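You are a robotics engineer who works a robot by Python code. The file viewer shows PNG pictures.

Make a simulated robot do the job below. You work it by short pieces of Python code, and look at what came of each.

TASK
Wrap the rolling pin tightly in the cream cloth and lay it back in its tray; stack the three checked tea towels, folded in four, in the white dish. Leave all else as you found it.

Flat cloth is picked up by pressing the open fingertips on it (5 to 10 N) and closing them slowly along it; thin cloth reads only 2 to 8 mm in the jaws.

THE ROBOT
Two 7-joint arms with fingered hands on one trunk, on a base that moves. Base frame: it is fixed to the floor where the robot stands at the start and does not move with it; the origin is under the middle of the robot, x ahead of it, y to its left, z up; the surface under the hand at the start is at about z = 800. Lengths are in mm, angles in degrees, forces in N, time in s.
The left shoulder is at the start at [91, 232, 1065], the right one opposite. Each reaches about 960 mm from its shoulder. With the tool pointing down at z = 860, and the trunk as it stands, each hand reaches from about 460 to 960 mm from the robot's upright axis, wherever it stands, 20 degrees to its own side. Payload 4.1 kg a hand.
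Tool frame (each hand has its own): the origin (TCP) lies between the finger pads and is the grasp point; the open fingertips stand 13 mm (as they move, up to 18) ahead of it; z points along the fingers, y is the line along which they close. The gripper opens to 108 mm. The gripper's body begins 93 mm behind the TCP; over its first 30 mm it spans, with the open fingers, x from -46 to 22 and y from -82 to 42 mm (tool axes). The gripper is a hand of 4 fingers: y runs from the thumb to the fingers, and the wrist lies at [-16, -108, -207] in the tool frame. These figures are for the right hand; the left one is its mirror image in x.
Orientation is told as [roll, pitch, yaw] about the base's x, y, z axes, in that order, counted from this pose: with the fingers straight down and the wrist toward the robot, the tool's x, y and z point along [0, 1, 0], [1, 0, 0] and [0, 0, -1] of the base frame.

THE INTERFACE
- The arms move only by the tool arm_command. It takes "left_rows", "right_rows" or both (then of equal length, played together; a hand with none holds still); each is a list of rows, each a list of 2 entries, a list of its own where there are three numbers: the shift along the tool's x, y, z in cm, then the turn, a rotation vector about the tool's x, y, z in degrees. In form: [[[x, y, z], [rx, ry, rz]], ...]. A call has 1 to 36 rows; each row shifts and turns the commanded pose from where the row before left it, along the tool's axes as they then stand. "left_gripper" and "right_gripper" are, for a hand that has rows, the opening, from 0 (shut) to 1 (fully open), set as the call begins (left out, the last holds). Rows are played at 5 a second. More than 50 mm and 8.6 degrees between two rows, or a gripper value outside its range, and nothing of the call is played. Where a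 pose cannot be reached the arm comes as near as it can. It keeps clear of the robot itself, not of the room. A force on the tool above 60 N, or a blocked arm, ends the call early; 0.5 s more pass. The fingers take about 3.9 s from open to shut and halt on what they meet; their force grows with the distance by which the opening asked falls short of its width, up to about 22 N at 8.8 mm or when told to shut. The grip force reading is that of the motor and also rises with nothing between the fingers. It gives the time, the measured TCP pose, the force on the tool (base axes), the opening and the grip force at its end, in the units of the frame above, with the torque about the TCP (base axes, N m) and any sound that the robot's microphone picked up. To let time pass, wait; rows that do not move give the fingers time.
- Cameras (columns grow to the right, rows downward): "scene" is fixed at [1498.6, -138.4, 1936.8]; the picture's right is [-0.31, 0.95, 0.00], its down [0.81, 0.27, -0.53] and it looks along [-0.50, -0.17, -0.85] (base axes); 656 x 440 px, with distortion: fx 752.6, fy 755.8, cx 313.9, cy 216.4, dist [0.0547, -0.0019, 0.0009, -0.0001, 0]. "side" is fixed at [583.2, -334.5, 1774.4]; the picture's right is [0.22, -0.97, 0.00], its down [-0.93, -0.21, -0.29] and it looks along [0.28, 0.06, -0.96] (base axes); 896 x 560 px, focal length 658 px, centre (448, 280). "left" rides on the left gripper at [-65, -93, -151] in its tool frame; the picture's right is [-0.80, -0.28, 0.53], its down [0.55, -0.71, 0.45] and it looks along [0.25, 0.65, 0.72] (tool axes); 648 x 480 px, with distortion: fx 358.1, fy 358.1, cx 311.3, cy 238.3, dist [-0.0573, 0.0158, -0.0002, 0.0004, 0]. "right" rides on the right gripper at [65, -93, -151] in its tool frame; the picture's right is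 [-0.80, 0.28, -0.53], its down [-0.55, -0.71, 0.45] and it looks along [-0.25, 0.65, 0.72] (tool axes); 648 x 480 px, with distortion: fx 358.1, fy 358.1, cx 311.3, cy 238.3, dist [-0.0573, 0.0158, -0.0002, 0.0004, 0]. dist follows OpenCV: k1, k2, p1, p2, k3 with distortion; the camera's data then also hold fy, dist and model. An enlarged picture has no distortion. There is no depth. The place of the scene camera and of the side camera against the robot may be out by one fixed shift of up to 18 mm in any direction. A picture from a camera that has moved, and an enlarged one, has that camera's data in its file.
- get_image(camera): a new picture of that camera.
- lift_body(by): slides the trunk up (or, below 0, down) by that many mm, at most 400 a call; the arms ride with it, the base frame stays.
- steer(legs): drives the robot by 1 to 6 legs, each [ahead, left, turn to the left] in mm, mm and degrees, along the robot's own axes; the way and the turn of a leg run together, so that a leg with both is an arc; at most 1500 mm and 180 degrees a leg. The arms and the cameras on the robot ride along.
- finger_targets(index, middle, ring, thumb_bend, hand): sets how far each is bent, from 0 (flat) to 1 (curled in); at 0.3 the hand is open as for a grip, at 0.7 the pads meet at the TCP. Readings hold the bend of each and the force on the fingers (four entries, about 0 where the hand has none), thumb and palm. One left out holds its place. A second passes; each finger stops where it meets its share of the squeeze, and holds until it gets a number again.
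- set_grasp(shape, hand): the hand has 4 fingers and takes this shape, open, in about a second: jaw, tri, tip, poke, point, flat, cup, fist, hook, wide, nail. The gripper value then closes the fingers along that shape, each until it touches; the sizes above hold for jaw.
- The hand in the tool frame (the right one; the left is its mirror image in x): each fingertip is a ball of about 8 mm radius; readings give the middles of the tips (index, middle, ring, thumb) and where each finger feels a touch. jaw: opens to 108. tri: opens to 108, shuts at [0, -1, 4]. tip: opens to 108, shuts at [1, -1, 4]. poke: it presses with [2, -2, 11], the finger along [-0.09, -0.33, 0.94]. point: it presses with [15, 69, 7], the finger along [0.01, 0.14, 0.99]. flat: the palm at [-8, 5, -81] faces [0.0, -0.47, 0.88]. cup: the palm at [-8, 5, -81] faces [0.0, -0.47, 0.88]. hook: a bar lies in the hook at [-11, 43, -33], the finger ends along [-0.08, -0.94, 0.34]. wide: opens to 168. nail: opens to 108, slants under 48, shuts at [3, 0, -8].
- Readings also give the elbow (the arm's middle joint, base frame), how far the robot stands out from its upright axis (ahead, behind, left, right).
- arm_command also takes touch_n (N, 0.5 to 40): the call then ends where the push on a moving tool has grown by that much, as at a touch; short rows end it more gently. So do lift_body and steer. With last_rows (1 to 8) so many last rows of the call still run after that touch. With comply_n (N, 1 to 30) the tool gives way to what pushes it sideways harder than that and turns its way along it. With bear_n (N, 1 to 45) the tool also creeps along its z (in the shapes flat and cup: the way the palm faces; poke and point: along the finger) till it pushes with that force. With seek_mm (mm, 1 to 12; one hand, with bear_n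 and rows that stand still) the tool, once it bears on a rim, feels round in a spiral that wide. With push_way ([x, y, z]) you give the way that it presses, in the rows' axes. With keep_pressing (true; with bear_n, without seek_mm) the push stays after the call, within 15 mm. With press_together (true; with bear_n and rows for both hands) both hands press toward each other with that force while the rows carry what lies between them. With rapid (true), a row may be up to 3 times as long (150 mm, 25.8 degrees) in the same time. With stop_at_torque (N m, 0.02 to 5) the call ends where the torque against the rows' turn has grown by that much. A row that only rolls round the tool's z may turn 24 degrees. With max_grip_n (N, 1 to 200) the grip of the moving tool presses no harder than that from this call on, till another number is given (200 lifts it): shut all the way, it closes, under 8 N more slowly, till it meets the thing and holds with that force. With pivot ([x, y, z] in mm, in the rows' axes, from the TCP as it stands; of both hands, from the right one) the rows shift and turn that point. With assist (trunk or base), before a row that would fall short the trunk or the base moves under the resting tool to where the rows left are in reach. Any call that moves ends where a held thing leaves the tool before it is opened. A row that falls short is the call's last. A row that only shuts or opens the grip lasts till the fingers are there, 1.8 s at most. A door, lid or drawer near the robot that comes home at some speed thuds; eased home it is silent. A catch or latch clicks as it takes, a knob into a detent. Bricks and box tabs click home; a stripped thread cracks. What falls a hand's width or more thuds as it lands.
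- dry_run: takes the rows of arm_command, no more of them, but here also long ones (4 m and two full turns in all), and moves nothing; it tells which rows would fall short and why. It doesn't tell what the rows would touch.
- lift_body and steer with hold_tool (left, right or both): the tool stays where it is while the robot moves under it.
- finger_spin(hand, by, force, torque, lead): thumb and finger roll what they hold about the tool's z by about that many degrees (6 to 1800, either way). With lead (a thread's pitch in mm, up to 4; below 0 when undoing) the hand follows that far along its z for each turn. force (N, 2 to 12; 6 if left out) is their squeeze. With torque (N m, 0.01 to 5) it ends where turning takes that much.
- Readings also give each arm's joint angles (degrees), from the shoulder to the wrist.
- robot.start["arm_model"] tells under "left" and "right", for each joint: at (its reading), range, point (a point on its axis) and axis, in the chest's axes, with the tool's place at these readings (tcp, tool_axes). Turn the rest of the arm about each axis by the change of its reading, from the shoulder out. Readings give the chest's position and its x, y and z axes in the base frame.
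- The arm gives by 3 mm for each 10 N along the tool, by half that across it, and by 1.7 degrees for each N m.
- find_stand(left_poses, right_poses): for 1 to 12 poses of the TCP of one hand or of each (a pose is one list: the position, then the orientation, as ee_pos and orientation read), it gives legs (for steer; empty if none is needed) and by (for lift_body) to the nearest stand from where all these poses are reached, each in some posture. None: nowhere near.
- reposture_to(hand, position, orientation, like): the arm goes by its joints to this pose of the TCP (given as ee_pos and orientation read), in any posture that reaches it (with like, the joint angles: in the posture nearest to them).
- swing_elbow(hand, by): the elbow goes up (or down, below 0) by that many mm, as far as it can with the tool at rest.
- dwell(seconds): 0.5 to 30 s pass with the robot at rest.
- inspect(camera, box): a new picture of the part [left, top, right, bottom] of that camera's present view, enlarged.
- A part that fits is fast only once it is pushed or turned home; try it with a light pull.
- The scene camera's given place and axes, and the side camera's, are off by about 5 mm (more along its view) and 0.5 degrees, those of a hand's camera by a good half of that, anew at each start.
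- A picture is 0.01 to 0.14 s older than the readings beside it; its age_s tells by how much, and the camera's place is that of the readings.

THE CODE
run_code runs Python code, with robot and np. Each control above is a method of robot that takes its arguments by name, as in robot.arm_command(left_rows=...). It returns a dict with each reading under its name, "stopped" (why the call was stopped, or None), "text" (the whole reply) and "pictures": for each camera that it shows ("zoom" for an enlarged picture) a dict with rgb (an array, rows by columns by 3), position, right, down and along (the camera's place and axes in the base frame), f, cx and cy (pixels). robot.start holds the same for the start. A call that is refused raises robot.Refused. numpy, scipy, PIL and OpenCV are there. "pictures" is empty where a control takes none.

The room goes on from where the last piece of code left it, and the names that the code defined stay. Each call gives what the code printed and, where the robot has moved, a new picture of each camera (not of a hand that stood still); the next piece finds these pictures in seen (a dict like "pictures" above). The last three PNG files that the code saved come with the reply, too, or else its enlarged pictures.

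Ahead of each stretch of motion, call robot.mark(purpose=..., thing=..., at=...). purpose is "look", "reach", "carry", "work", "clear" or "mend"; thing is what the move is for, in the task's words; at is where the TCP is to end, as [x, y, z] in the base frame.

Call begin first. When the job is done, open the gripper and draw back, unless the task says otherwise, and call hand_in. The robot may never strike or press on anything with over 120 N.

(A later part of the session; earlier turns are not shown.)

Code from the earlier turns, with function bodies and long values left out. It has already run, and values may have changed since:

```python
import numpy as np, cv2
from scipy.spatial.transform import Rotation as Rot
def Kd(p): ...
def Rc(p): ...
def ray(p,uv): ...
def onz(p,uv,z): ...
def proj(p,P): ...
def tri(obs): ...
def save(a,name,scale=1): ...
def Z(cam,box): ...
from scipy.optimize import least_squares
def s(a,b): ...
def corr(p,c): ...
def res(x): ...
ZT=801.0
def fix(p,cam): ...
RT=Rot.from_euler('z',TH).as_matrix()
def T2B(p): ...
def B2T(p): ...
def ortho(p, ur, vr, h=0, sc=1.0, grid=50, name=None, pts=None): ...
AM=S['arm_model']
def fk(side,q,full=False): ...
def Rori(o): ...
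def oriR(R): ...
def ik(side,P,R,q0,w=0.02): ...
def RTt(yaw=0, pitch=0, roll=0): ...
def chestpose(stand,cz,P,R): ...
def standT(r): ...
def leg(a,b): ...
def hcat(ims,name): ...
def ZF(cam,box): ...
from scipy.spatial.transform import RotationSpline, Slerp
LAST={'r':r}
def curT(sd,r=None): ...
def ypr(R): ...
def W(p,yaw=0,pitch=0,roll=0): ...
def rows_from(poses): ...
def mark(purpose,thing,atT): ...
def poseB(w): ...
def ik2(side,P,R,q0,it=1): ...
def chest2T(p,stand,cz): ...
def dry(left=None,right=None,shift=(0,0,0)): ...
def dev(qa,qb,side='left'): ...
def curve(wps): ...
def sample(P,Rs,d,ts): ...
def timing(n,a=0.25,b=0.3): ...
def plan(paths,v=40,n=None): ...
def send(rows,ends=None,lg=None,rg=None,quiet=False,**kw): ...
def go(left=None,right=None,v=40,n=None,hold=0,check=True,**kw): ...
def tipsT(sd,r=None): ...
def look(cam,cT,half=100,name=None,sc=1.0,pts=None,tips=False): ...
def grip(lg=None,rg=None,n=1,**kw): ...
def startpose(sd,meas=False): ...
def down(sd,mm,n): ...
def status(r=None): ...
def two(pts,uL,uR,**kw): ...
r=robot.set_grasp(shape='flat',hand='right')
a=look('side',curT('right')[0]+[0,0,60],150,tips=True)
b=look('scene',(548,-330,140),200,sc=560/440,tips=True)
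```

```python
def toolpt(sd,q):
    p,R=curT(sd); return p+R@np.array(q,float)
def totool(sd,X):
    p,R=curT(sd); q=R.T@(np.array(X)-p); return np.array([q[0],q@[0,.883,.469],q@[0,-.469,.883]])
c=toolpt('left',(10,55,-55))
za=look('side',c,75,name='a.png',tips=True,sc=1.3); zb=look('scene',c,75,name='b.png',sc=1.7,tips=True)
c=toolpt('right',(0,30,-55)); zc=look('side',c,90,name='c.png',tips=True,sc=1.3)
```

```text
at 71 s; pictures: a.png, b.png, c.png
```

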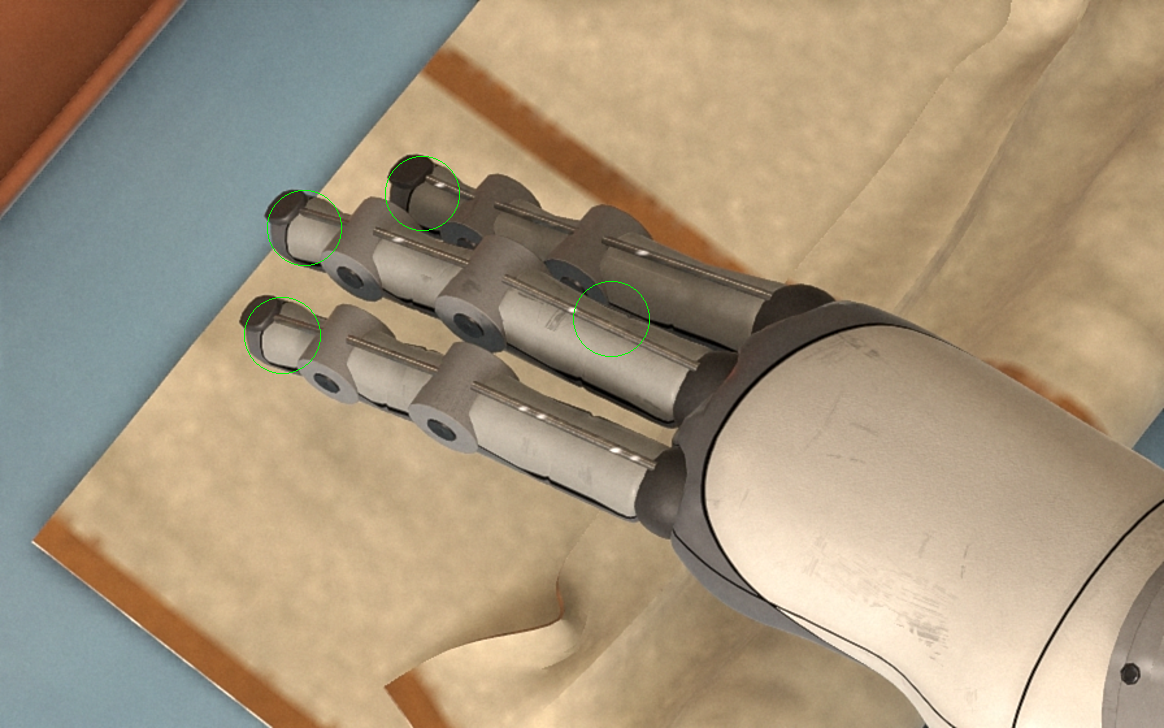

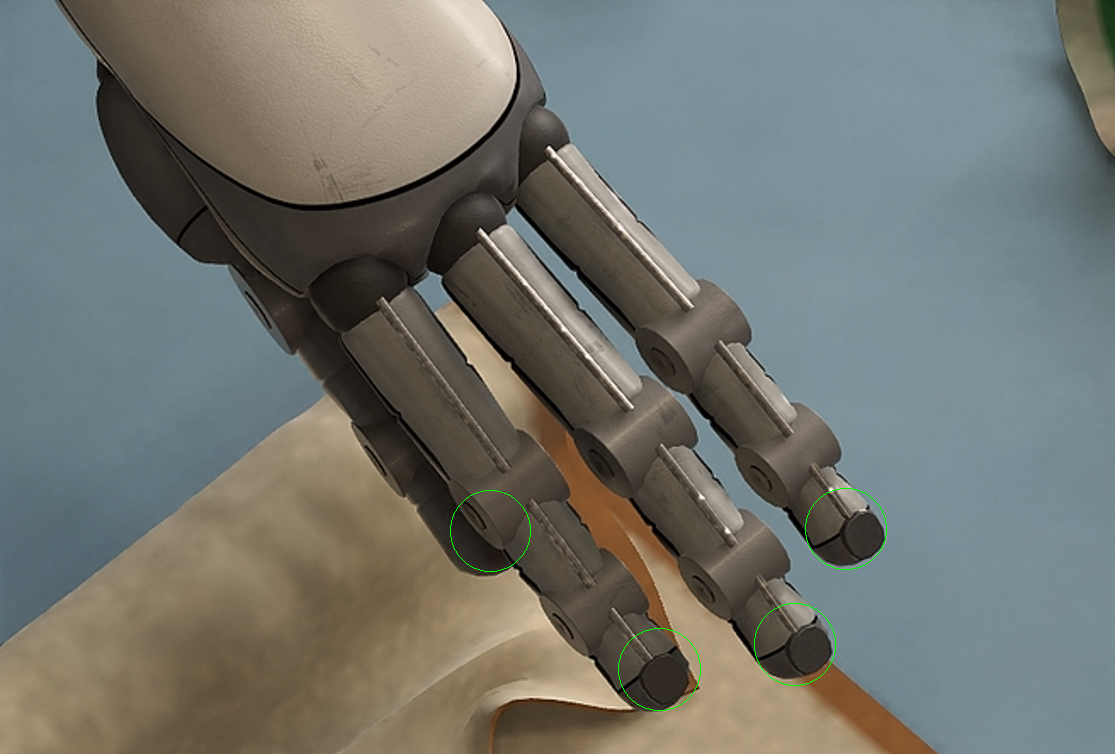

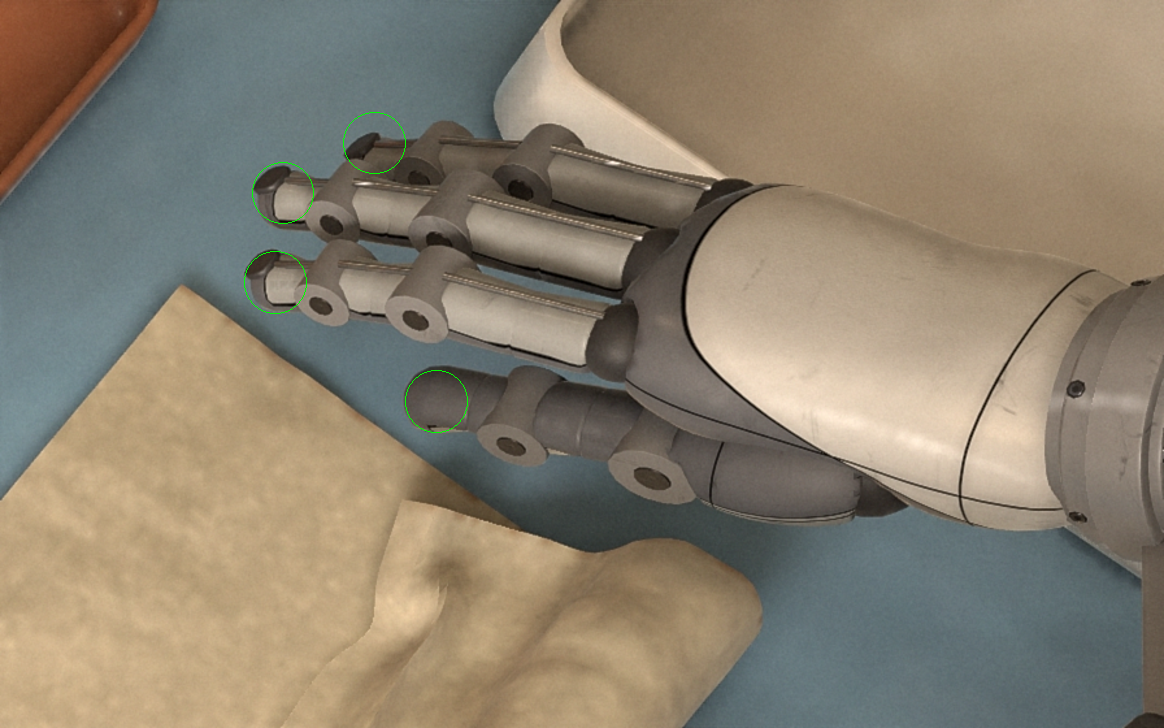

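```python
for nm,ua,ub in [('MCP',(668,492),(540,137)),('PIP',(463,397),(694,336)),('DIP',(346,354),(788,455)),('tip',(283,335),(846,528)),('iMCP',(797,322),(362,300))]:
    X,e=tri([(za,np.array(ua)/1.3),(zb,np.array(ub)/1.7)]); print(nm,totool('left',B2T(X)),e)
# thumb joints of right hand: intersect with plane x=13
def onplane(z,uv,sd,xv):
    o=B2T(z['position']); d=RT.T@ray(z,uv); p,R=curT(sd); t=(xv-(o-p)@R[:,0])/(d@R[:,0]); return totool(sd,o+t*d)
for nm,uv,xv in [('tIP',(511,446),22),('tMCP',(652,478),24),('tbase',(790,480),12),('tCMC',(880,490),10),('iPIP',(416,320),20),('iMCP',(618,342),9)]:
    print(nm,onplane(zc,np.array(uv)/1.3,'right',xv))
```

```text
MCP [ 34.3 -13.5 -93.9] [0.4, 0.4]
PIP [ 33.6  34.8 -85.6] [0.6, 0.6]
DIP [ 34.3  63.6 -78.1] [0.6, 0.6]
tip [ 35.   80.6 -71.7] [0.1, 0.1]
iMCP [-13.6 -10.7 -88.7] [0.1, 0.1]
tIP [ 22.    6.5 -52. ]
tMCP [ 24.  -30.2 -64.5]
tbase [ 12.  -57.7 -67.6]
tCMC [ 10.  -77.4 -74. ]
iPIP [ 20.   35.6 -81.6]
iMCP [  9.  -10.3 -87.8]
at 71 s; pictures: none, as the robot has not moved
```

```python
AL=50; GA=2
def Rflat(sd,al=AL,ga=GA):
    sg=1 if sd=='right' else -1
    return Rot.from_euler('x',ga,degrees=True).as_matrix()@Rot.from_euler('y',sg*al,degrees=True).as_matrix()@RTt(0,28)
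def edgept(sd,f):
    n=np.interp(f,[-60,-13.5,34.8,63.6,80.6],[-97,-93.9,-85.6,-78.1,-71.7]); x_=34.3*(1 if sd=='left' else -1)
    return np.array([x_,.883*f-.469*n,.469*f+.883*n])
UC=548; HS=104
def rollpose(sd,vc,f,htop):
    R=Rflat(sd); u=UC+(HS if sd=='right' else -HS)
    return (np.array([u,vc+2,htop+9.5])-R@edgept(sd,f),R)
seq=lambda sd:[rollpose(sd,-388,32,70),rollpose(sd,-388,32,44),rollpose(sd,-433,77,44),rollpose(sd,-380,24,44),rollpose(sd,-318,-38,46),rollpose(sd,-318,77,70),rollpose(sd,-318,77,46),rollpose(sd,-260,19,46),rollpose(sd,-205,-36,46)]
for w in seq('right'): print(w[0],ypr(w[1]))
dry(left=seq('left'),right=seq('right'))
stn=standT(LAST['r'])
for sd in('left','right'):
    q=np.array(LAST['r'][sd+'_joint angles'])
    for w in seq(sd):
        p_,R_=chestpose(stn,1200,*w); q,e_=ik(sd,p_,R_,q); pts=fk(sd,q,True)[2]; print(sd,q.round(0),round(e_,1),'elbow',chest2T(pts[3],stn,1200).round(0),'wrist',chest2T(pts[5],stn,1200).round(0))
```

```text
[ 564.  -416.9   49.3] [-22.4  19.4  54.3]
[ 564.  -416.9   23.3] [-22.4  19.4  54.3]
[ 574.  -507.2   30.1] [-22.4  19.4  54.3]
[ 563.  -400.9   22.7] [-22.4  19.4  54.3]
[ 556.8 -276.8   21.7] [-22.4  19.4  54.3]
[ 574.  -392.2   56.1] [-22.4  19.4  54.3]
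[ 574.  -392.2   32.1] [-22.4  19.4  54.3]
[ 562.3 -275.9   24.4] [-22.4  19.4  54.3]
[ 556.9 -165.8   21.8] [-22.4  19.4  54.3]
every row is in reach
left [ 20.  33. -62. 109. -41. -49. 133.] 0.0 elbow [ 127. -771.   92.] wrist [ 421. -612.  115.]
left [ 19.  32. -62. 105. -45. -46. 136.] 0.0 elbow [ 132. -780.   85.] wrist [ 421. -612.   89.]
left [ 10.  35. -65. 116. -51. -51. 134.] 0.0 elbow [ 109. -843.   78.] wrist [ 411. -702.   96.]
left [ 20.  32. -62. 103. -44. -45. 137.] 0.0 elbow [ 137. -770.   87.] wrist [ 422. -596.   88.]
left [ 32.  26. -58.  82. -40. -33. 141.] 0.0 elbow [ 181. -696.  110.] wrist [ 428. -472.   87.]
left [ 23.  35. -62. 108. -38. -47. 134.] 0.0 elbow [ 122. -754.  104.] wrist [ 411. -587.  122.]
left [ 21.  33. -61. 104. -42. -44. 136.] 0.0 elbow [ 127. -764.   95.] wrist [ 411. -587.   98.]
left [ 32.  27. -58.  82. -39. -33. 141.] 0.0 elbow [ 176. -696.  112.] wrist [ 422. -471.   90.]
left [ 41.  16. -47.  53. -50. -15. 148.] 0.0 elbow [ 255. -643.  132.] wrist [ 428. -361.   87.]
right [ -2.   4. -32. 112. -20. -35.  74.] 0.0 elbow [ 793. -911.   16.] wrist [ 675. -612.  115.]
right [ -4.   3. -31. 108. -21. -30.  74.] 0.0 elbow [ 786. -920.   16.] wrist [ 675. -612.   89.]
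right [-17.   5. -36. 120. -26. -29.  73.] 0.0 elbow [  796. -1011.    25.] wrist [ 685. -702.   96.]
right [ -1.   3. -31. 106. -20. -30.  74.] 0.0 elbow [ 786. -904.   16.] wrist [ 674. -596.   88.]
right [ 16.   2. -25.  86. -15. -25.  76.] 0.0 elbow [ 773. -788.   39.] wrist [ 668. -472.   87.]
right [  2.   6. -31. 111. -17. -36.  75.] 0.0 elbow [ 806. -884.   19.] wrist [ 685. -587.  122.]
right [  0.   5. -30. 107. -18. -31.  75.] 0.0 elbow [ 801. -893.   17.] wrist [ 685. -587.   98.]
right [ 16.   3. -25.  87. -14. -26.  76.] 0.0 elbow [ 780. -786.   40.] wrist [ 674. -471.   90.]
right [ 33.   0. -19.  60. -11. -15.  76.] 0.0 elbow [ 750. -688.   93.] wrist [ 668. -361.   87.]
at 71 s; pictures: scene, side
```

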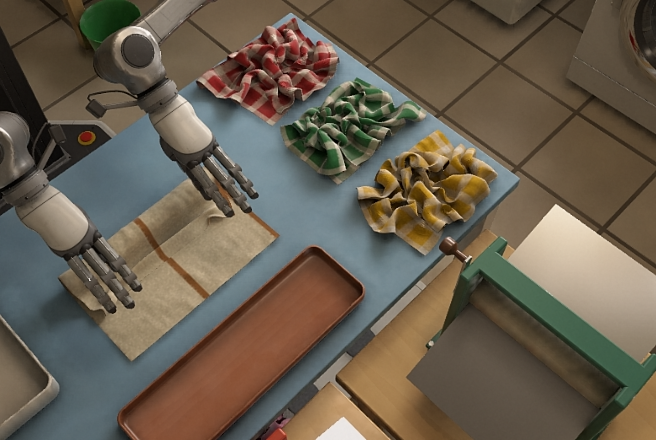

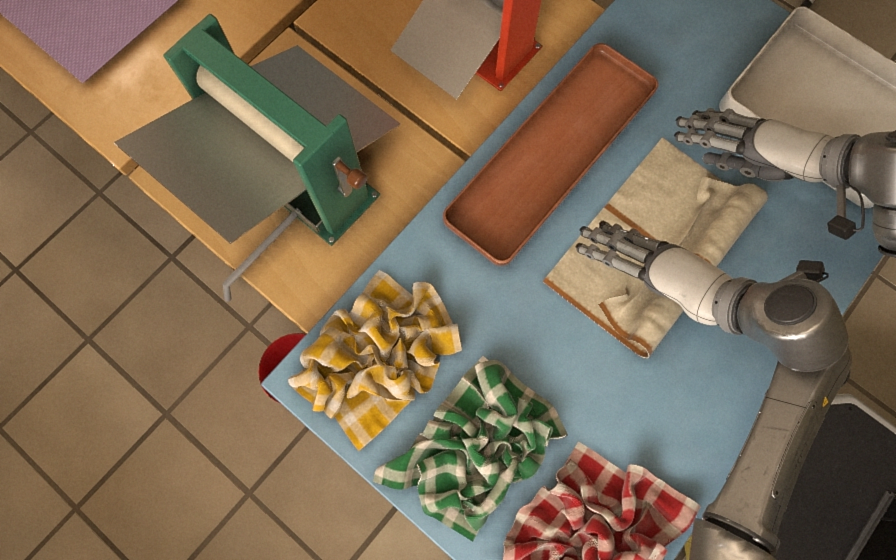

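```python
UT={'right':564.,'left':532.}
def rollpose(sd,vc,f,htop):
    R=Rflat(sd); p=np.array([0,vc+2,htop+9.5])-R@edgept(sd,f); p[0]=UT[sd]; return (p,R)
def midw(sd,w,up=14):
    p,R=curT(sd); Rm=Slerp([0,1],Rot.from_matrix([R,w[1]]))(0.55).as_matrix(); return (p*0.45+w[0]*0.55+[0,0,up],Rm)
wl,wr=rollpose('left',-388,30,58),rollpose('right',-388,30,58)
r=go(left=[midw('left',wl,8),wl],right=[midw('right',wr,8),wr],v=28,hold=2)
print(B2T(r['left_elbow']),B2T(r['right_elbow']))
a=look('side',(548,-380,40),190); b=look('scene',(548,-380,40),190,sc=560/440); hcat([a['I'],b['I']],'b.png')
```

```text
t 73.8 stopped None stand [ 544.6 -997.2   89.9] cz 1200.5
left [ 531.5 -415.1   36.5] [ 22.4  19.7 -54. ] F [ 0.  -0.9 -0.7] Tq(tool,Ncm) [-39.8  25.2   6.9] w 0.0 g 0.1 ff [0.0, 0.0, 0.1, 0.0, 0.0, 0.0] q [ 18.  31. -60. 107. -42. -46. 132.]
    tips [[-12.4, 101.4, -20.8], [10.9, 115.4, -20.4], [35.0, 104.8, -25.3], [-13.9, 53.6, -29.7]] touch None
right [ 564.  -415.    36.8] [-22.4  19.7  54. ] F [3.8 1.9 1.6] Tq(tool,Ncm) [70.8 35.7 -3.8] w 0.0 g 0.1 ff [0.0, 0.1, 0.0, 0.0, 0.0, 0.0] q [  2.  13. -38. 109. -30. -34.  94.]
    tips [[13.3, 104.7, -26.1], [-12.3, 115.0, -21.6], [-34.7, 104.5, -26.5], [13.7, 53.4, -29.7]] touch None
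[ 136.9 -786.3   82. ] [ 847.3 -888.    23. ]
at 74 s; pictures: scene, right, left, side, b.png
```

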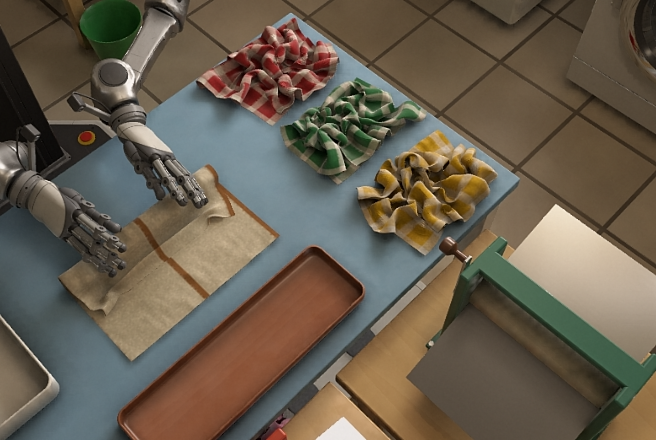

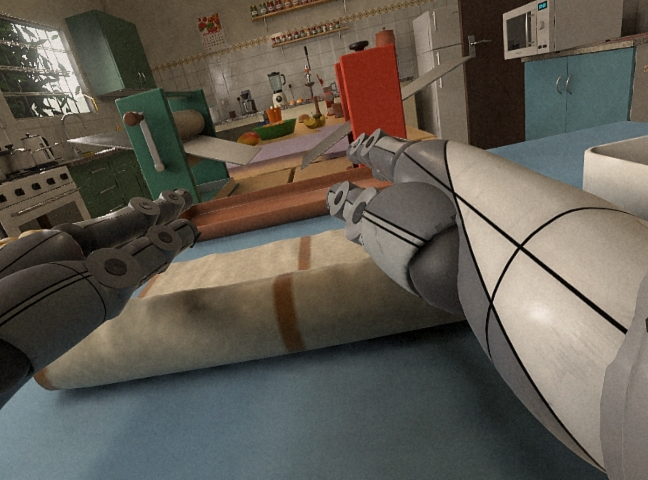

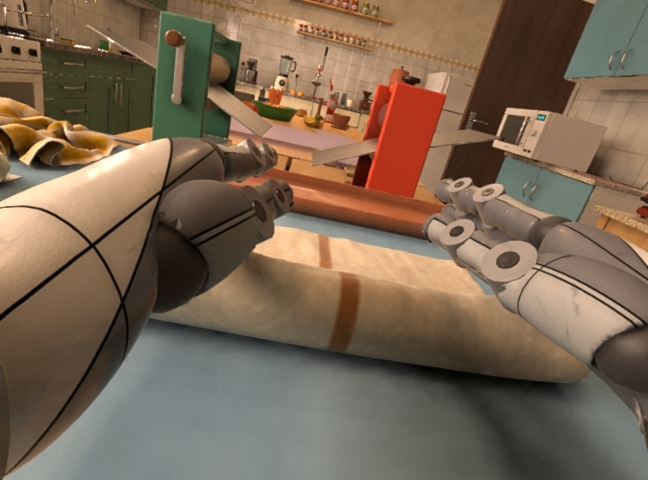

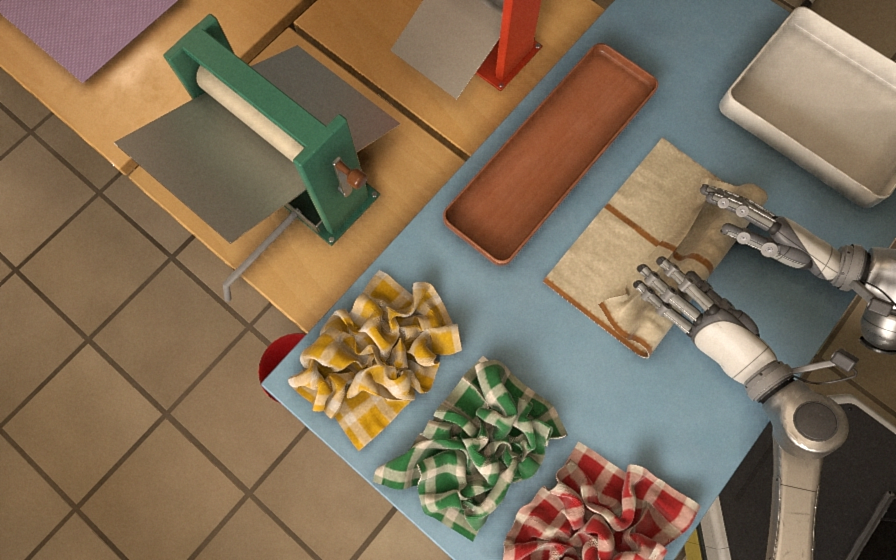

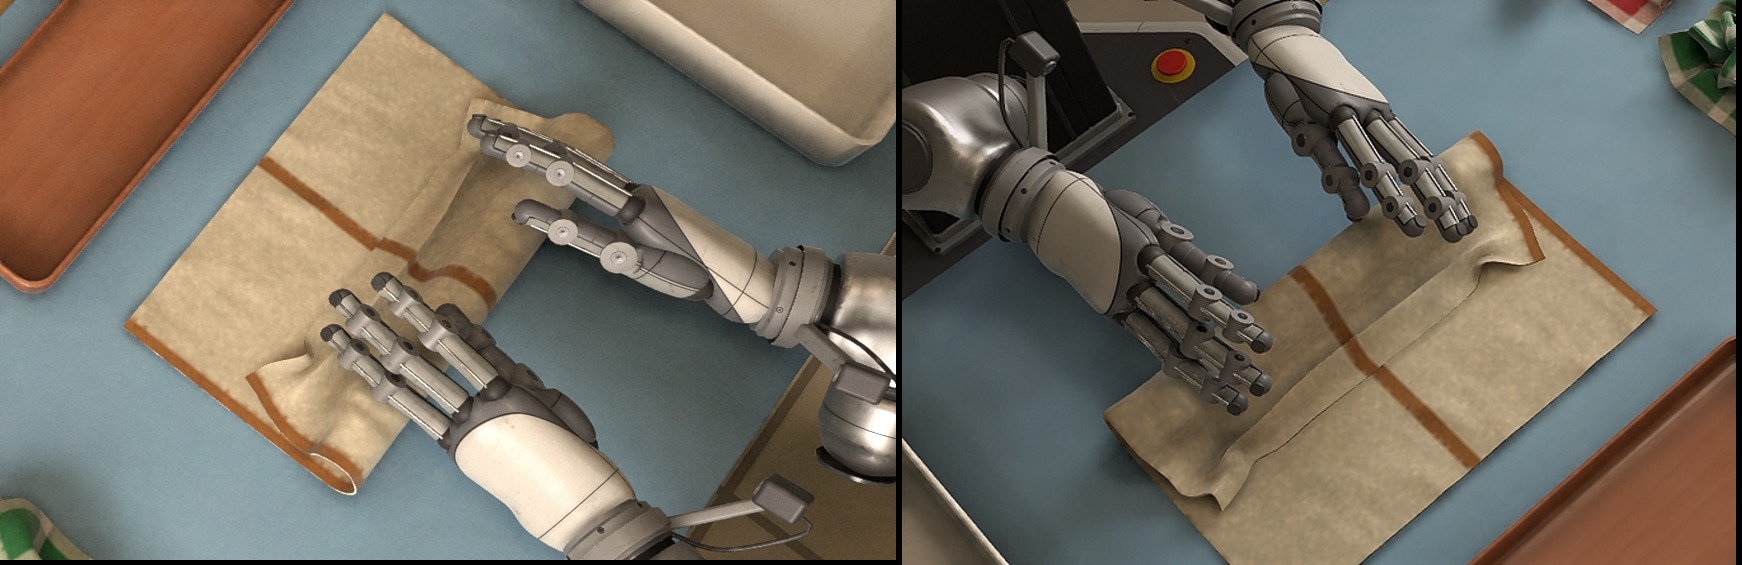

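```python
def forearm(sd,q,stn,cz):
    p,R,pts,ax=fk(sd,q,True); a=ax[4]*np.sign(ax[4]@(pts[5]-pts[4])); L=(pts[5]-pts[4])@a
    return chest2T(np.array([pts[3],pts[4],pts[4]+a*L*0.5,pts[4]+a*L,pts[5]]),stn,cz)
for sd in('left','right'):
    q=np.array(LAST['r'][sd+'_joint angles'])
    for w in [rollpose(sd,-388,30,44),rollpose(sd,-318,-38,46),rollpose(sd,-205,-36,46)]:
        p_,R_=chestpose(stn,1200,*w); q,e_=ik(sd,p_,R_,q); print(sd,forearm(sd,q,stn,1200).round(0).tolist())
F0={sd:RT.T@np.array(LAST['r'][sd+'_mean force']) for sd in('left','right')}; print(F0)
mark('work','rolling pin',rollpose('right',-318,-38,46)[0])
r=go(left=[rollpose('left',-388,30,43)],right=[rollpose('right',-388,30,43)],n=5,hold=3)
def mf(): return {sd:(RT.T@np.array(LAST['r'][sd+'_mean force'])).round(1) for sd in('left','right')}
print(mf())
```

```text
left [[140.0, -790.0, 77.0], [225.0, -729.0, 42.0], [325.0, -679.0, 34.0], [425.0, -628.0, 26.0], [421.0, -610.0, 89.0]]
left [[182.0, -705.0, 103.0], [247.0, -627.0, 62.0], [334.0, -558.0, 43.0], [420.0, -488.0, 24.0], [421.0, -472.0, 87.0]]
left [[258.0, -650.0, 125.0], [295.0, -558.0, 77.0], [355.0, -467.0, 50.0], [415.0, -376.0, 24.0], [421.0, -361.0, 87.0]]
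right [[842.0, -893.0, 22.0], [776.0, -805.0, 9.0], [705.0, -721.0, 28.0], [633.0, -636.0, 46.0], [675.0, -610.0, 89.0]]
right [[823.0, -770.0, 48.0], [768.0, -678.0, 27.0], [701.0, -588.0, 35.0], [635.0, -498.0, 44.0], [675.0, -472.0, 87.0]]
right [[780.0, -680.0, 98.0], [741.0, -584.0, 61.0], [688.0, -485.0, 52.0], [634.0, -387.0, 44.0], [675.0, -361.0, 87.0]]
{'left': array([ 0.1, -0.9, -0.7]), 'right': array([3.8, 2.2, 1.7])}
t 75.5 stopped None stand [ 544.6 -997.2   89.9] cz 1200.5
left [ 532.4 -415.5   23.1] [ 22.6  19.4 -54.7] F [-0.1 -0.7  0. ] Tq(tool,Ncm) [-34.4  15.   11.9] w 0.0 g 0.0 ff [0.0, 0.1, 0.1, 0.1, 0.0, 0.1] q [ 17.  30. -59. 104. -45. -44. 134.]
    tips [[-12.4, 101.4, -20.8], [10.9, 115.4, -20.4], [35.0, 104.8, -25.3], [-13.9, 53.6, -29.7]] touch None
right [ 564.1 -414.9   22.7] [-22.6  19.3  54.6] F [4.  3.8 3.4] Tq(tool,Ncm) [137.6  -2.   -1.4] w 0.0 g 0.1 ff [0.1, 0.0, 0.1, 0.0, 0.0, 0.1] q [  1.  11. -37. 106. -31. -31.  94.]
    tips [[13.3, 104.7, -26.1], [-12.3, 115.0, -21.6], [-34.7, 104.5, -26.5], [13.7, 53.4, -29.7]] touch None
{'left': array([-0. , -0.6, -0.1]), 'right': array([4.1, 3.8, 3.4])}
at 76 s; pictures: scene, right, left, side
```

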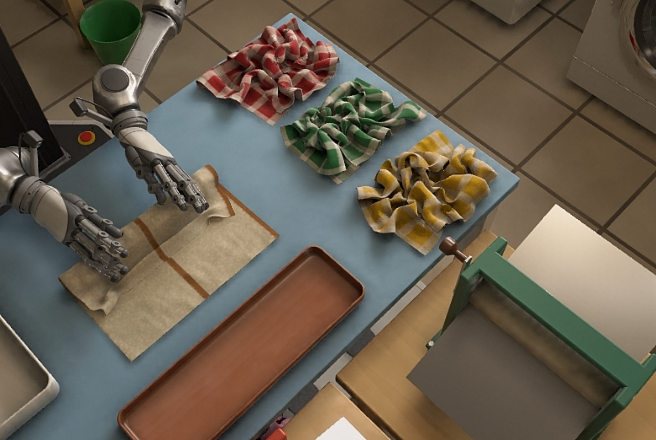

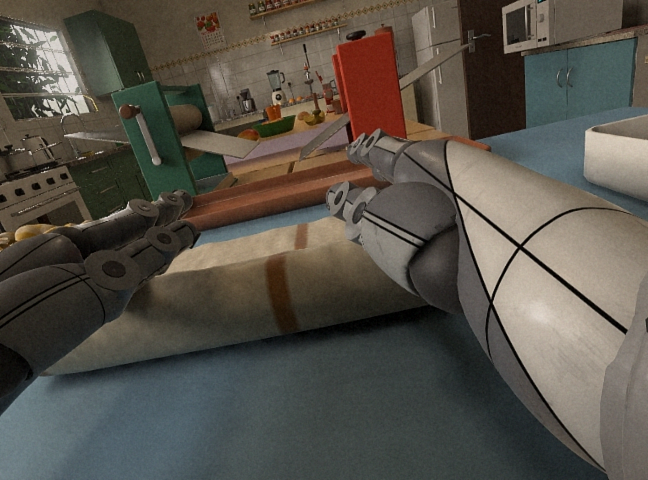

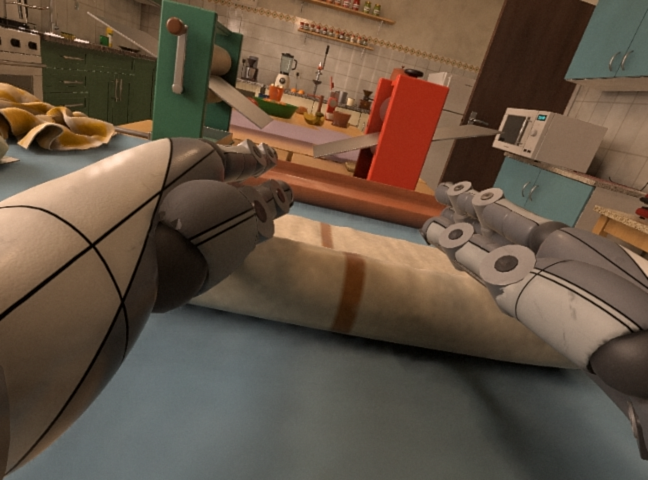

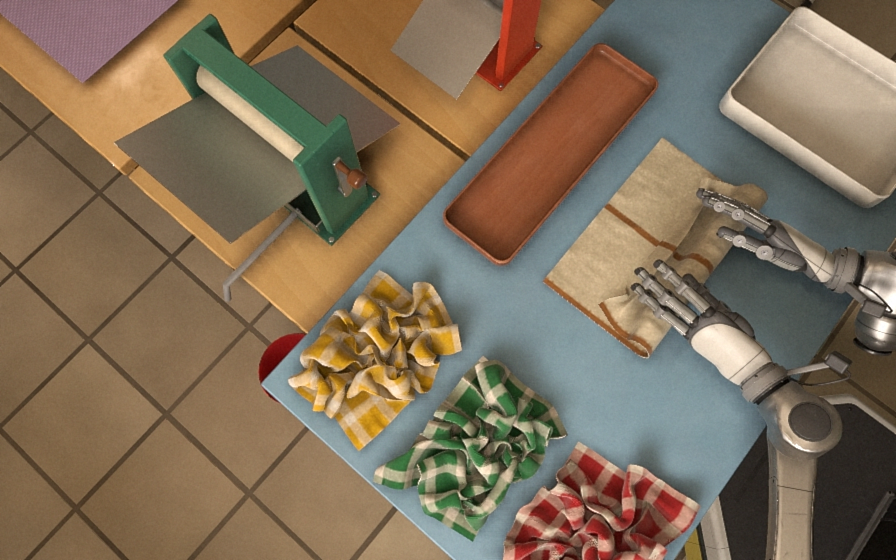

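```python
def clear(sd,q,stn,cz):
    p,R,pts,ax=fk(sd,q,True); fa=forearm(sd,q,stn,cz); a6=abs(ax[5][2])
    c_end=fa[3,2]-(25*a6+43*np.sqrt(1-a6*a6)); c_w=fa[4,2]-(38*a6+43*np.sqrt(1-a6*a6))
    cs=[c_end,c_w]
    for t in np.linspace(0,1,8):
        x_=fa[1]*(1-t)+fa[3]*t
        if x_[1]>-650: cs.append(x_[2]-(48-16*t))
    return min(cs)
def ik3(sd,P,R,q0,ez):
    rg=np.array(AM[sd]['range'])
    def f(q):
        p,r_,pts,_=fk(sd,q,True)
        return np.r_[p-P,200*Rot.from_matrix(r_@R.T).as_rotvec(),0.1*(pts[3][2]-ez),0.002*(q-q0)]
    s_=least_squares(f,np.clip(q0,rg[:,0]+1.1,rg[:,1]-1.1),bounds=(rg[:,0]+1,rg[:,1]-1)); return s_.x,np.linalg.norm(s_.fun[:6])
def rollpose2(sd,vc,f,htop,al,ga,ps_):
    sg=1 if sd=='right' else -1
    R=Rot.from_euler('z',sg*ps_,degrees=True).as_matrix()@Rflat(sd,al,ga)
    e=R@edgept(sd,f); e0=R@edgept(sd,30)
    return (np.array([UC+sg*HS-e0[0],vc+2-e[1],htop+9.5-e[2]]),R)
sd='left'
for cz in (1200,1290):
 for (al,ga,ps_) in [(50,2,0),(50,-7,0),(50,-7,20),(42,-5,20),(65,-8,0)]:
  for eh in (60,130,200,280):
    out=[]; q=np.array(LAST['r'][sd+'_joint angles'])
    for vc,f in [(-388,30),(-318,-30),(-205,-30)]:
        p_,R_=chestpose(stn,cz,*rollpose2(sd,vc,f,45,al,ga,ps_)); q,e_=ik3(sd,p_,R_,q,eh+ZT-cz)
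        out.append('%4d e%.0f q5 %4d q6 %4d q7 %4d eh %3d'%(clear(sd,q,stn,cz),e_,q[4],q[5],q[6],forearm(sd,q,stn,cz)[0,2]))
    print(cz,(al,ga,ps_),' | '.join(out))
```

```text
1200 (50, 2, 0)   -9 e0 q5  -43 q6  -40 q7  126 eh  60 |  -14 e0 q5  -32 q6  -27 q7  113 eh  60 |   13 e0 q5   -4 q6  -17 q7   63 eh  87
1200 (50, 2, 0)   -8 e0 q5  -44 q6  -53 q7  149 eh 129 |  -11 e0 q5  -41 q6  -35 q7  148 eh 130 |  -11 e0 q5  -48 q6  -15 q7  147 eh 130
1200 (50, 2, 0)  -10 e0 q5  -41 q6  -64 q7  165 eh 199 |  -13 e0 q5  -40 q6  -44 q7  168 eh 200 |  -11 e1 q5  -50 q6  -22 q7  170 eh 179
1200 (50, 2, 0)   -7 e1 q5  -39 q6  -68 q7  170 eh 229 |  -10 e2 q5  -38 q6  -46 q7  170 eh 216 |   -8 e3 q5  -46 q6  -24 q7  170 eh 188
1200 (50, -7, 0)   27 e0 q5  -25 q6  -49 q7  113 eh  60 |    2 e0 q5  -13 q6  -37 q7   96 eh  60 |   27 e0 q5    1 q6  -30 q7   61 eh  91
1200 (50, -7, 0)   24 e0 q5  -29 q6  -55 q7  138 eh 129 |   11 e0 q5  -21 q6  -39 q7  132 eh 130 |   14 e0 q5  -11 q6  -24 q7  113 eh 130
1200 (50, -7, 0)   24 e0 q5  -29 q6  -61 q7  156 eh 199 |   11 e0 q5  -24 q6  -42 q7  156 eh 200 |   11 e0 q5  -23 q6  -24 q7  155 eh 200
1200 (50, -7, 0)   26 e0 q5  -28 q6  -66 q7  170 eh 260 |   13 e1 q5  -25 q6  -46 q7  170 eh 252 |   14 e1 q5  -26 q6  -26 q7  170 eh 238
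1200 (50, -7, 20)   56 e0 q5    9 q6  -36 q7   73 eh  60 |   21 e0 q5   30 q6  -37 q7   50 eh  60 |   41 e0 q5   41 q6  -45 q7   18 eh  92
1200 (50, -7, 20)   26 e0 q5  -14 q6  -29 q7  114 eh 130 |   22 e0 q5    6 q6  -20 q7   96 eh 130 |   61 e0 q5   44 q6  -24 q7   49 eh 130
1200 (50, -7, 20)   24 e0 q5  -33 q6  -30 q7  147 eh 199 |   11 e0 q5  -34 q6  -13 q7  153 eh 199 |   12 e0 q5  -13 q6    0 q7  131 eh 192
1200 (50, -7, 20)   26 e0 q5  -44 q6  -36 q7  170 eh 266 |   14 e2 q5  -45 q6  -15 q7  170 eh 229 |   14 e2 q5  -13 q6    0 q7  133 eh 196
1200 (42, -5, 20)   45 e0 q5    4 q6  -36 q7   70 eh  60 |   17 e0 q5   24 q6  -36 q7   48 eh  60 |   37 e0 q5   37 q6  -43 q7   13 eh  90
1200 (42, -5, 20)   21 e0 q5  -17 q6  -31 q7  109 eh 130 |   14 e0 q5    0 q6  -22 q7   95 eh 130 |   57 e0 q5   37 q6  -22 q7   50 eh 130
1200 (42, -5, 20)   19 e0 q5  -33 q6  -33 q7  140 eh 199 |    8 e0 q5  -32 q6  -17 q7  144 eh 199 |    8 e0 q5  -29 q6    0 q7  140 eh 191
1200 (42, -5, 20)   21 e0 q5  -43 q6  -41 q7  166 eh 279 |   12 e1 q5  -47 q6  -20 q7  170 eh 252 |   11 e2 q5  -32 q6    0 q7  144 eh 196
1200 (65, -8, 0)   22 e0 q5  -28 q6  -42 q7  128 eh  60 |    1 e0 q5  -13 q6  -30 q7  111 eh  60 |   27 e0 q5    9 q6  -26 q7   67 eh  89
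1200 (65, -8, 0)   21 e0 q5  -35 q6  -49 q7  155 eh 129 |    9 e0 q5  -28 q6  -33 q7  152 eh 130 |    9 e0 q5  -18 q6  -17 q7  134 eh 130
1200 (65, -8, 0)   21 e0 q5  -36 q6  -55 q7  170 eh 186 |    9 e0 q5  -32 q6  -36 q7  170 eh 181 |   10 e1 q5  -35 q6  -18 q7  170 eh 177
1200 (65, -8, 0)   23 e2 q5  -35 q6  -56 q7  170 eh 190 |   12 e2 q5  -31 q6  -37 q7  170 eh 186 |   12 e3 q5  -33 q6  -18 q7  170 eh 183
1290 (50, 2, 0)   -4 e0 q5  -44 q6  -12 q7   98 eh 105 |    5 e0 q5  -27 q6   -8 q7   82 eh 125 |   34 e1 q5   16 q6   -4 q7   35 eh 188
1290 (50, 2, 0)   -8 e0 q5  -64 q6  -26 q7  143 eh 130 |  -11 e0 q5  -72 q6   -5 q7  137 eh 130 |   34 e1 q5   16 q6   -4 q7   34 eh 188
1290 (50, 2, 0)  -10 e0 q5  -57 q6  -48 q7  164 eh 199 |  -12 e0 q5  -65 q6  -27 q7  170 eh 194 |   11 e20 q5  -89 q6   -6 q7  170 eh 201
1290 (50, 2, 0)   -7 e1 q5  -53 q6  -55 q7  170 eh 230 |   -8 e3 q5  -60 q6  -30 q7  170 eh 205 |   12 e20 q5  -86 q6   -7 q7  170 eh 204
1290 (50, -7, 0)   53 e0 q5  -19 q6  -29 q7   76 eh 105 |   50 e0 q5   -8 q6  -23 q7   68 eh 125 |   54 e1 q5   -1 q6  -12 q7   65 eh 187
1290 (50, -7, 0)   25 e0 q5  -37 q6  -34 q7  120 eh 130 |   27 e0 q5  -19 q6  -22 q7   90 eh 130 |   54 e1 q5   -1 q6  -12 q7   65 eh 187
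1290 (50, -7, 0)   24 e0 q5  -41 q6  -46 q7  151 eh 199 |   11 e0 q5  -40 q6  -28 q7  152 eh 200 |   11 e0 q5  -51 q6   -3 q7  135 eh 200
1290 (50, -7, 0)   25 e0 q5  -38 q6  -57 q7  170 eh 268 |   13 e1 q5  -39 q6  -35 q7  170 eh 253 |   16 e3 q5  -66 q6   -7 q7  170 eh 224
1290 (50, -7, 20)   67 e0 q5   32 q6  -43 q7   20 eh 105 |   54 e0 q5   40 q6  -41 q7   14 eh 125 |   54 e1 q5   53 q6  -35 q7    2 eh 186
1290 (50, -7, 20)   72 e0 q5   13 q6  -25 q7   61 eh 130 |   56 e0 q5   40 q6  -33 q7   26 eh 130 |   54 e1 q5   54 q6  -35 q7    2 eh 187
1290 (50, -7, 20)   24 e0 q5  -41 q6  -16 q7  139 eh 199 |   11 e0 q5  -46 q6    0 q7  145 eh 198 |   11 e0 q5  -91 q6   31 q7  140 eh 200
1290 (50, -7, 20)   26 e1 q5  -58 q6  -24 q7  170 eh 259 |   14 e2 q5  -53 q6    0 q7  154 eh 204 |   54 e1 q5   44 q6    0 q7   65 eh 243
1290 (42, -5, 20)   63 e0 q5   28 q6  -41 q7   16 eh 105 |   51 e0 q5   36 q6  -38 q7    9 eh 124 |   50 e1 q5   50 q6  -32 q7   -2 eh 184
1290 (42, -5, 20)   56 e0 q5    5 q6  -24 q7   61 eh 130 |   54 e0 q5   34 q6  -30 q7   24 eh 130 |   50 e1 q5   50 q6  -32 q7   -2 eh 185
1290 (42, -5, 20)   19 e0 q5  -42 q6  -19 q7  133 eh 199 |    8 e0 q5  -50 q6   -3 q7  142 eh 199 |    8 e0 q5  -82 q6   25 q7  133 eh 200
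1290 (42, -5, 20)   22 e0 q5  -56 q6  -31 q7  168 eh 279 |   15 e3 q5  -70 q6   -4 q7  170 eh 227 |   32 e1 q5   26 q6    0 q7   72 eh 231
1290 (65, -8, 0)   58 e0 q5  -12 q6  -23 q7   84 eh 105 |   56 e0 q5    1 q6  -19 q7   72 eh 124 |   59 e1 q5   17 q6  -12 q7   59 eh 184
1290 (65, -8, 0)   20 e0 q5  -43 q6  -26 q7  139 eh 130 |   24 e0 q5  -18 q6  -15 q7  104 eh 130 |   59 e1 q5   17 q6  -12 q7   59 eh 185
1290 (65, -8, 0)   21 e0 q5  -50 q6  -41 q7  170 eh 197 |    9 e0 q5  -53 q6  -20 q7  170 eh 185 |    9 e0 q5 -103 q6   20 q7  144 eh 199
1290 (65, -8, 0)   23 e2 q5  -48 q6  -42 q7  170 eh 202 |   12 e2 q5  -51 q6  -22 q7  170 eh 191 |    9 e1 q5 -135 q6   34 q7  128 eh 243
at 76 s; pictures: none, as the robot has not moved
```

```python
AL,GA,PS=48,-7,10
def rollpose(sd,vc,f,htop):
    p,R=rollpose2(sd,vc,f,htop,AL,GA,PS); return (p+[0,4.5,-1],R)
def clr():
    r=LAST['r']; return {sd:round(clear(sd,np.array(r[sd+'_joint angles']),standT(r),r['chest position'][2])) for sd in('left','right')}
print(clr())
mark('reach','rolling pin',rollpose('right',-388,30,44)[0])
r=go(left=[rollpose('left',-388,30,51)],right=[rollpose('right',-388,30,51)],v=14,quiet=True); print(clr())
r=robot.lift_body(by=70,hold_tool='both'); LAST['r']=r; status(); print(clr(),B2T(r['left_elbow']),B2T(r['right_elbow']))
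```

```text
{'left': -9, 'right': -1}
{'left': 33, 'right': 46}
t 78.9 stopped None stand [ 544.6 -997.2   89.9] cz 1268.3
left [ 524.3 -428.9   29.9] [ 10.7  11.7 -48.8] F [ 0.9 -1.  -0.9] Tq(tool,Ncm) [-36.1  20.4   4.2] w 0.0 g 0.1 ff [0.1, 0.0, 0.1, 0.0, 0.0, 0.0] q [ 20.  36. -63. 101. -32. -33. 129.]
    tips [[-12.4, 101.4, -20.8], [10.9, 115.4, -20.4], [35.0, 104.8, -25.3], [-13.9, 53.6, -29.7]] touch None
right [ 572.  -429.4   30.7] [-10.8  11.7  48.8] F [3.5 3.1 2.6] Tq(tool,Ncm) [83.1  8.7  0. ] w 0.0 g 0.1 ff [0.0, 0.0, 0.0, 0.0, 0.1, 0.0] q [  6.  24. -45. 105. -14. -31.  92.]
    tips [[13.3, 104.7, -26.1], [-12.3, 115.0, -21.6], [-34.7, 104.5, -26.5], [13.7, 53.4, -29.7]] touch None
{'left': 33, 'right': 46} [ 111.9 -781.   167. ] [ 914.8 -859.6  113. ]
at 79 s; pictures: scene, right, left, side
```

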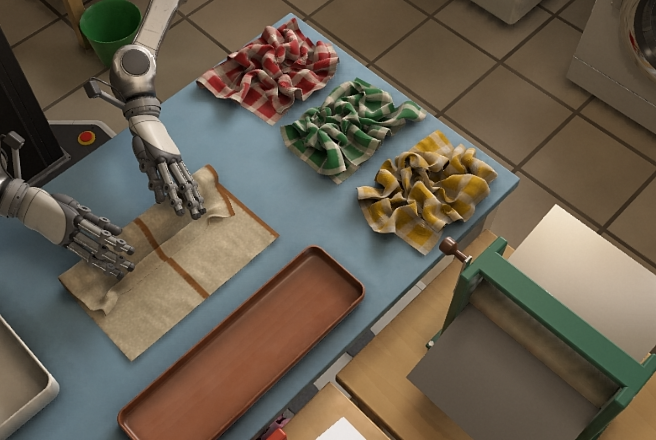

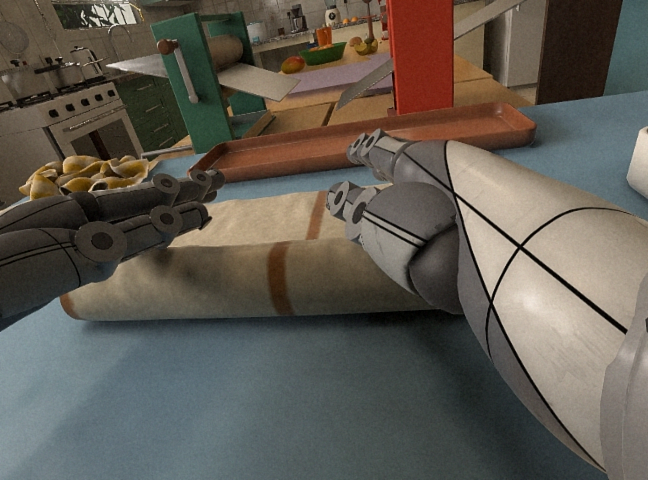

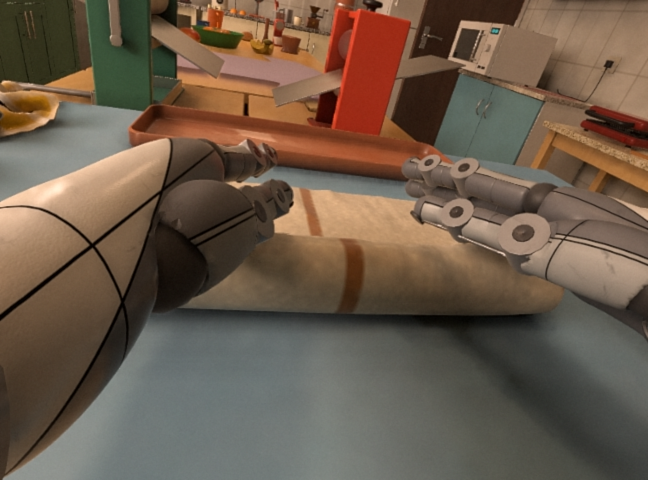

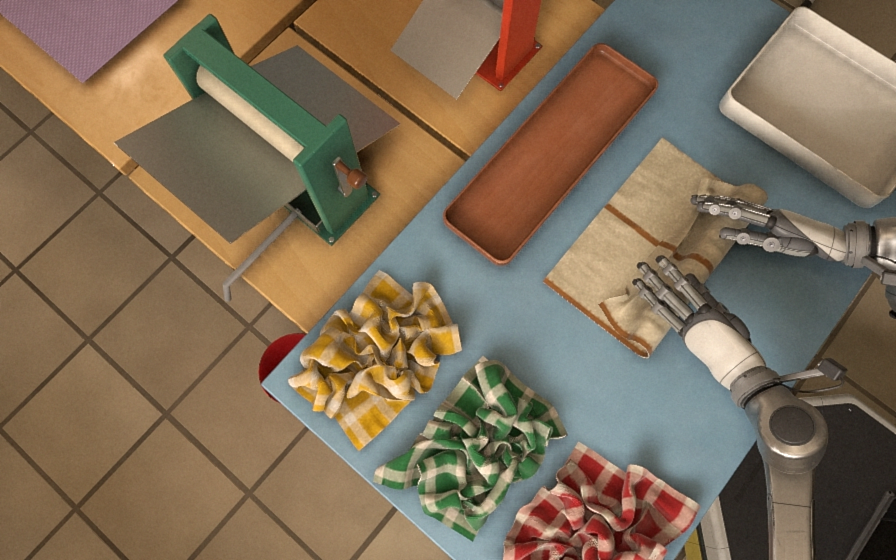

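```python
mark('work','rolling pin',rollpose('right',-340,-20,46)[0])
r=go(left=[rollpose('left',-388,30,40.5)],right=[rollpose('right',-388,30,40.5)],n=4,hold=3); print(mf(),clr())
a=look('left',(640,-388,45),70); b=look('right',(455,-388,45),70); hcat([a['I'],b['I']],'a.png')
```

```text
t 80.4 stopped None stand [ 544.6 -997.2   89.9] cz 1268.4
left [ 524.1 -430.    21.1] [ 10.7  11.7 -48.8] F [ 0.2 -0.8  0. ] Tq(tool,Ncm) [-38.5  37.6   9.3] w 0.0 g 0.1 ff [0.0, 0.2, 0.0, 0.1, 0.0, 0.1] q [ 18.  35. -62. 100. -34. -32. 129.]
    tips [[-12.4, 101.4, -20.8], [10.9, 115.4, -20.4], [35.0, 104.8, -25.3], [-13.9, 53.6, -29.7]] touch None
right [ 572.4 -430.4   21.2] [-10.9  11.7  48.8] F [3.3 3.2 2.1] Tq(tool,Ncm) [103.1   6.8 -18.1] w 0.0 g 0.0 ff [0.1, 0.0, 0.0, 0.1, 0.1, 0.0] q [  6.  23. -44. 103. -14. -29.  91.]
    tips [[13.3, 104.7, -26.1], [-12.3, 115.0, -21.6], [-34.7, 104.5, -26.5], [13.7, 53.4, -29.7]] touch None
{'left': array([ 0.4, -0.8,  0. ]), 'right': array([3.4, 3.2, 2.1])} {'left': 24, 'right': 37}
at 80 s; pictures: scene, right, left, side, a.png
```

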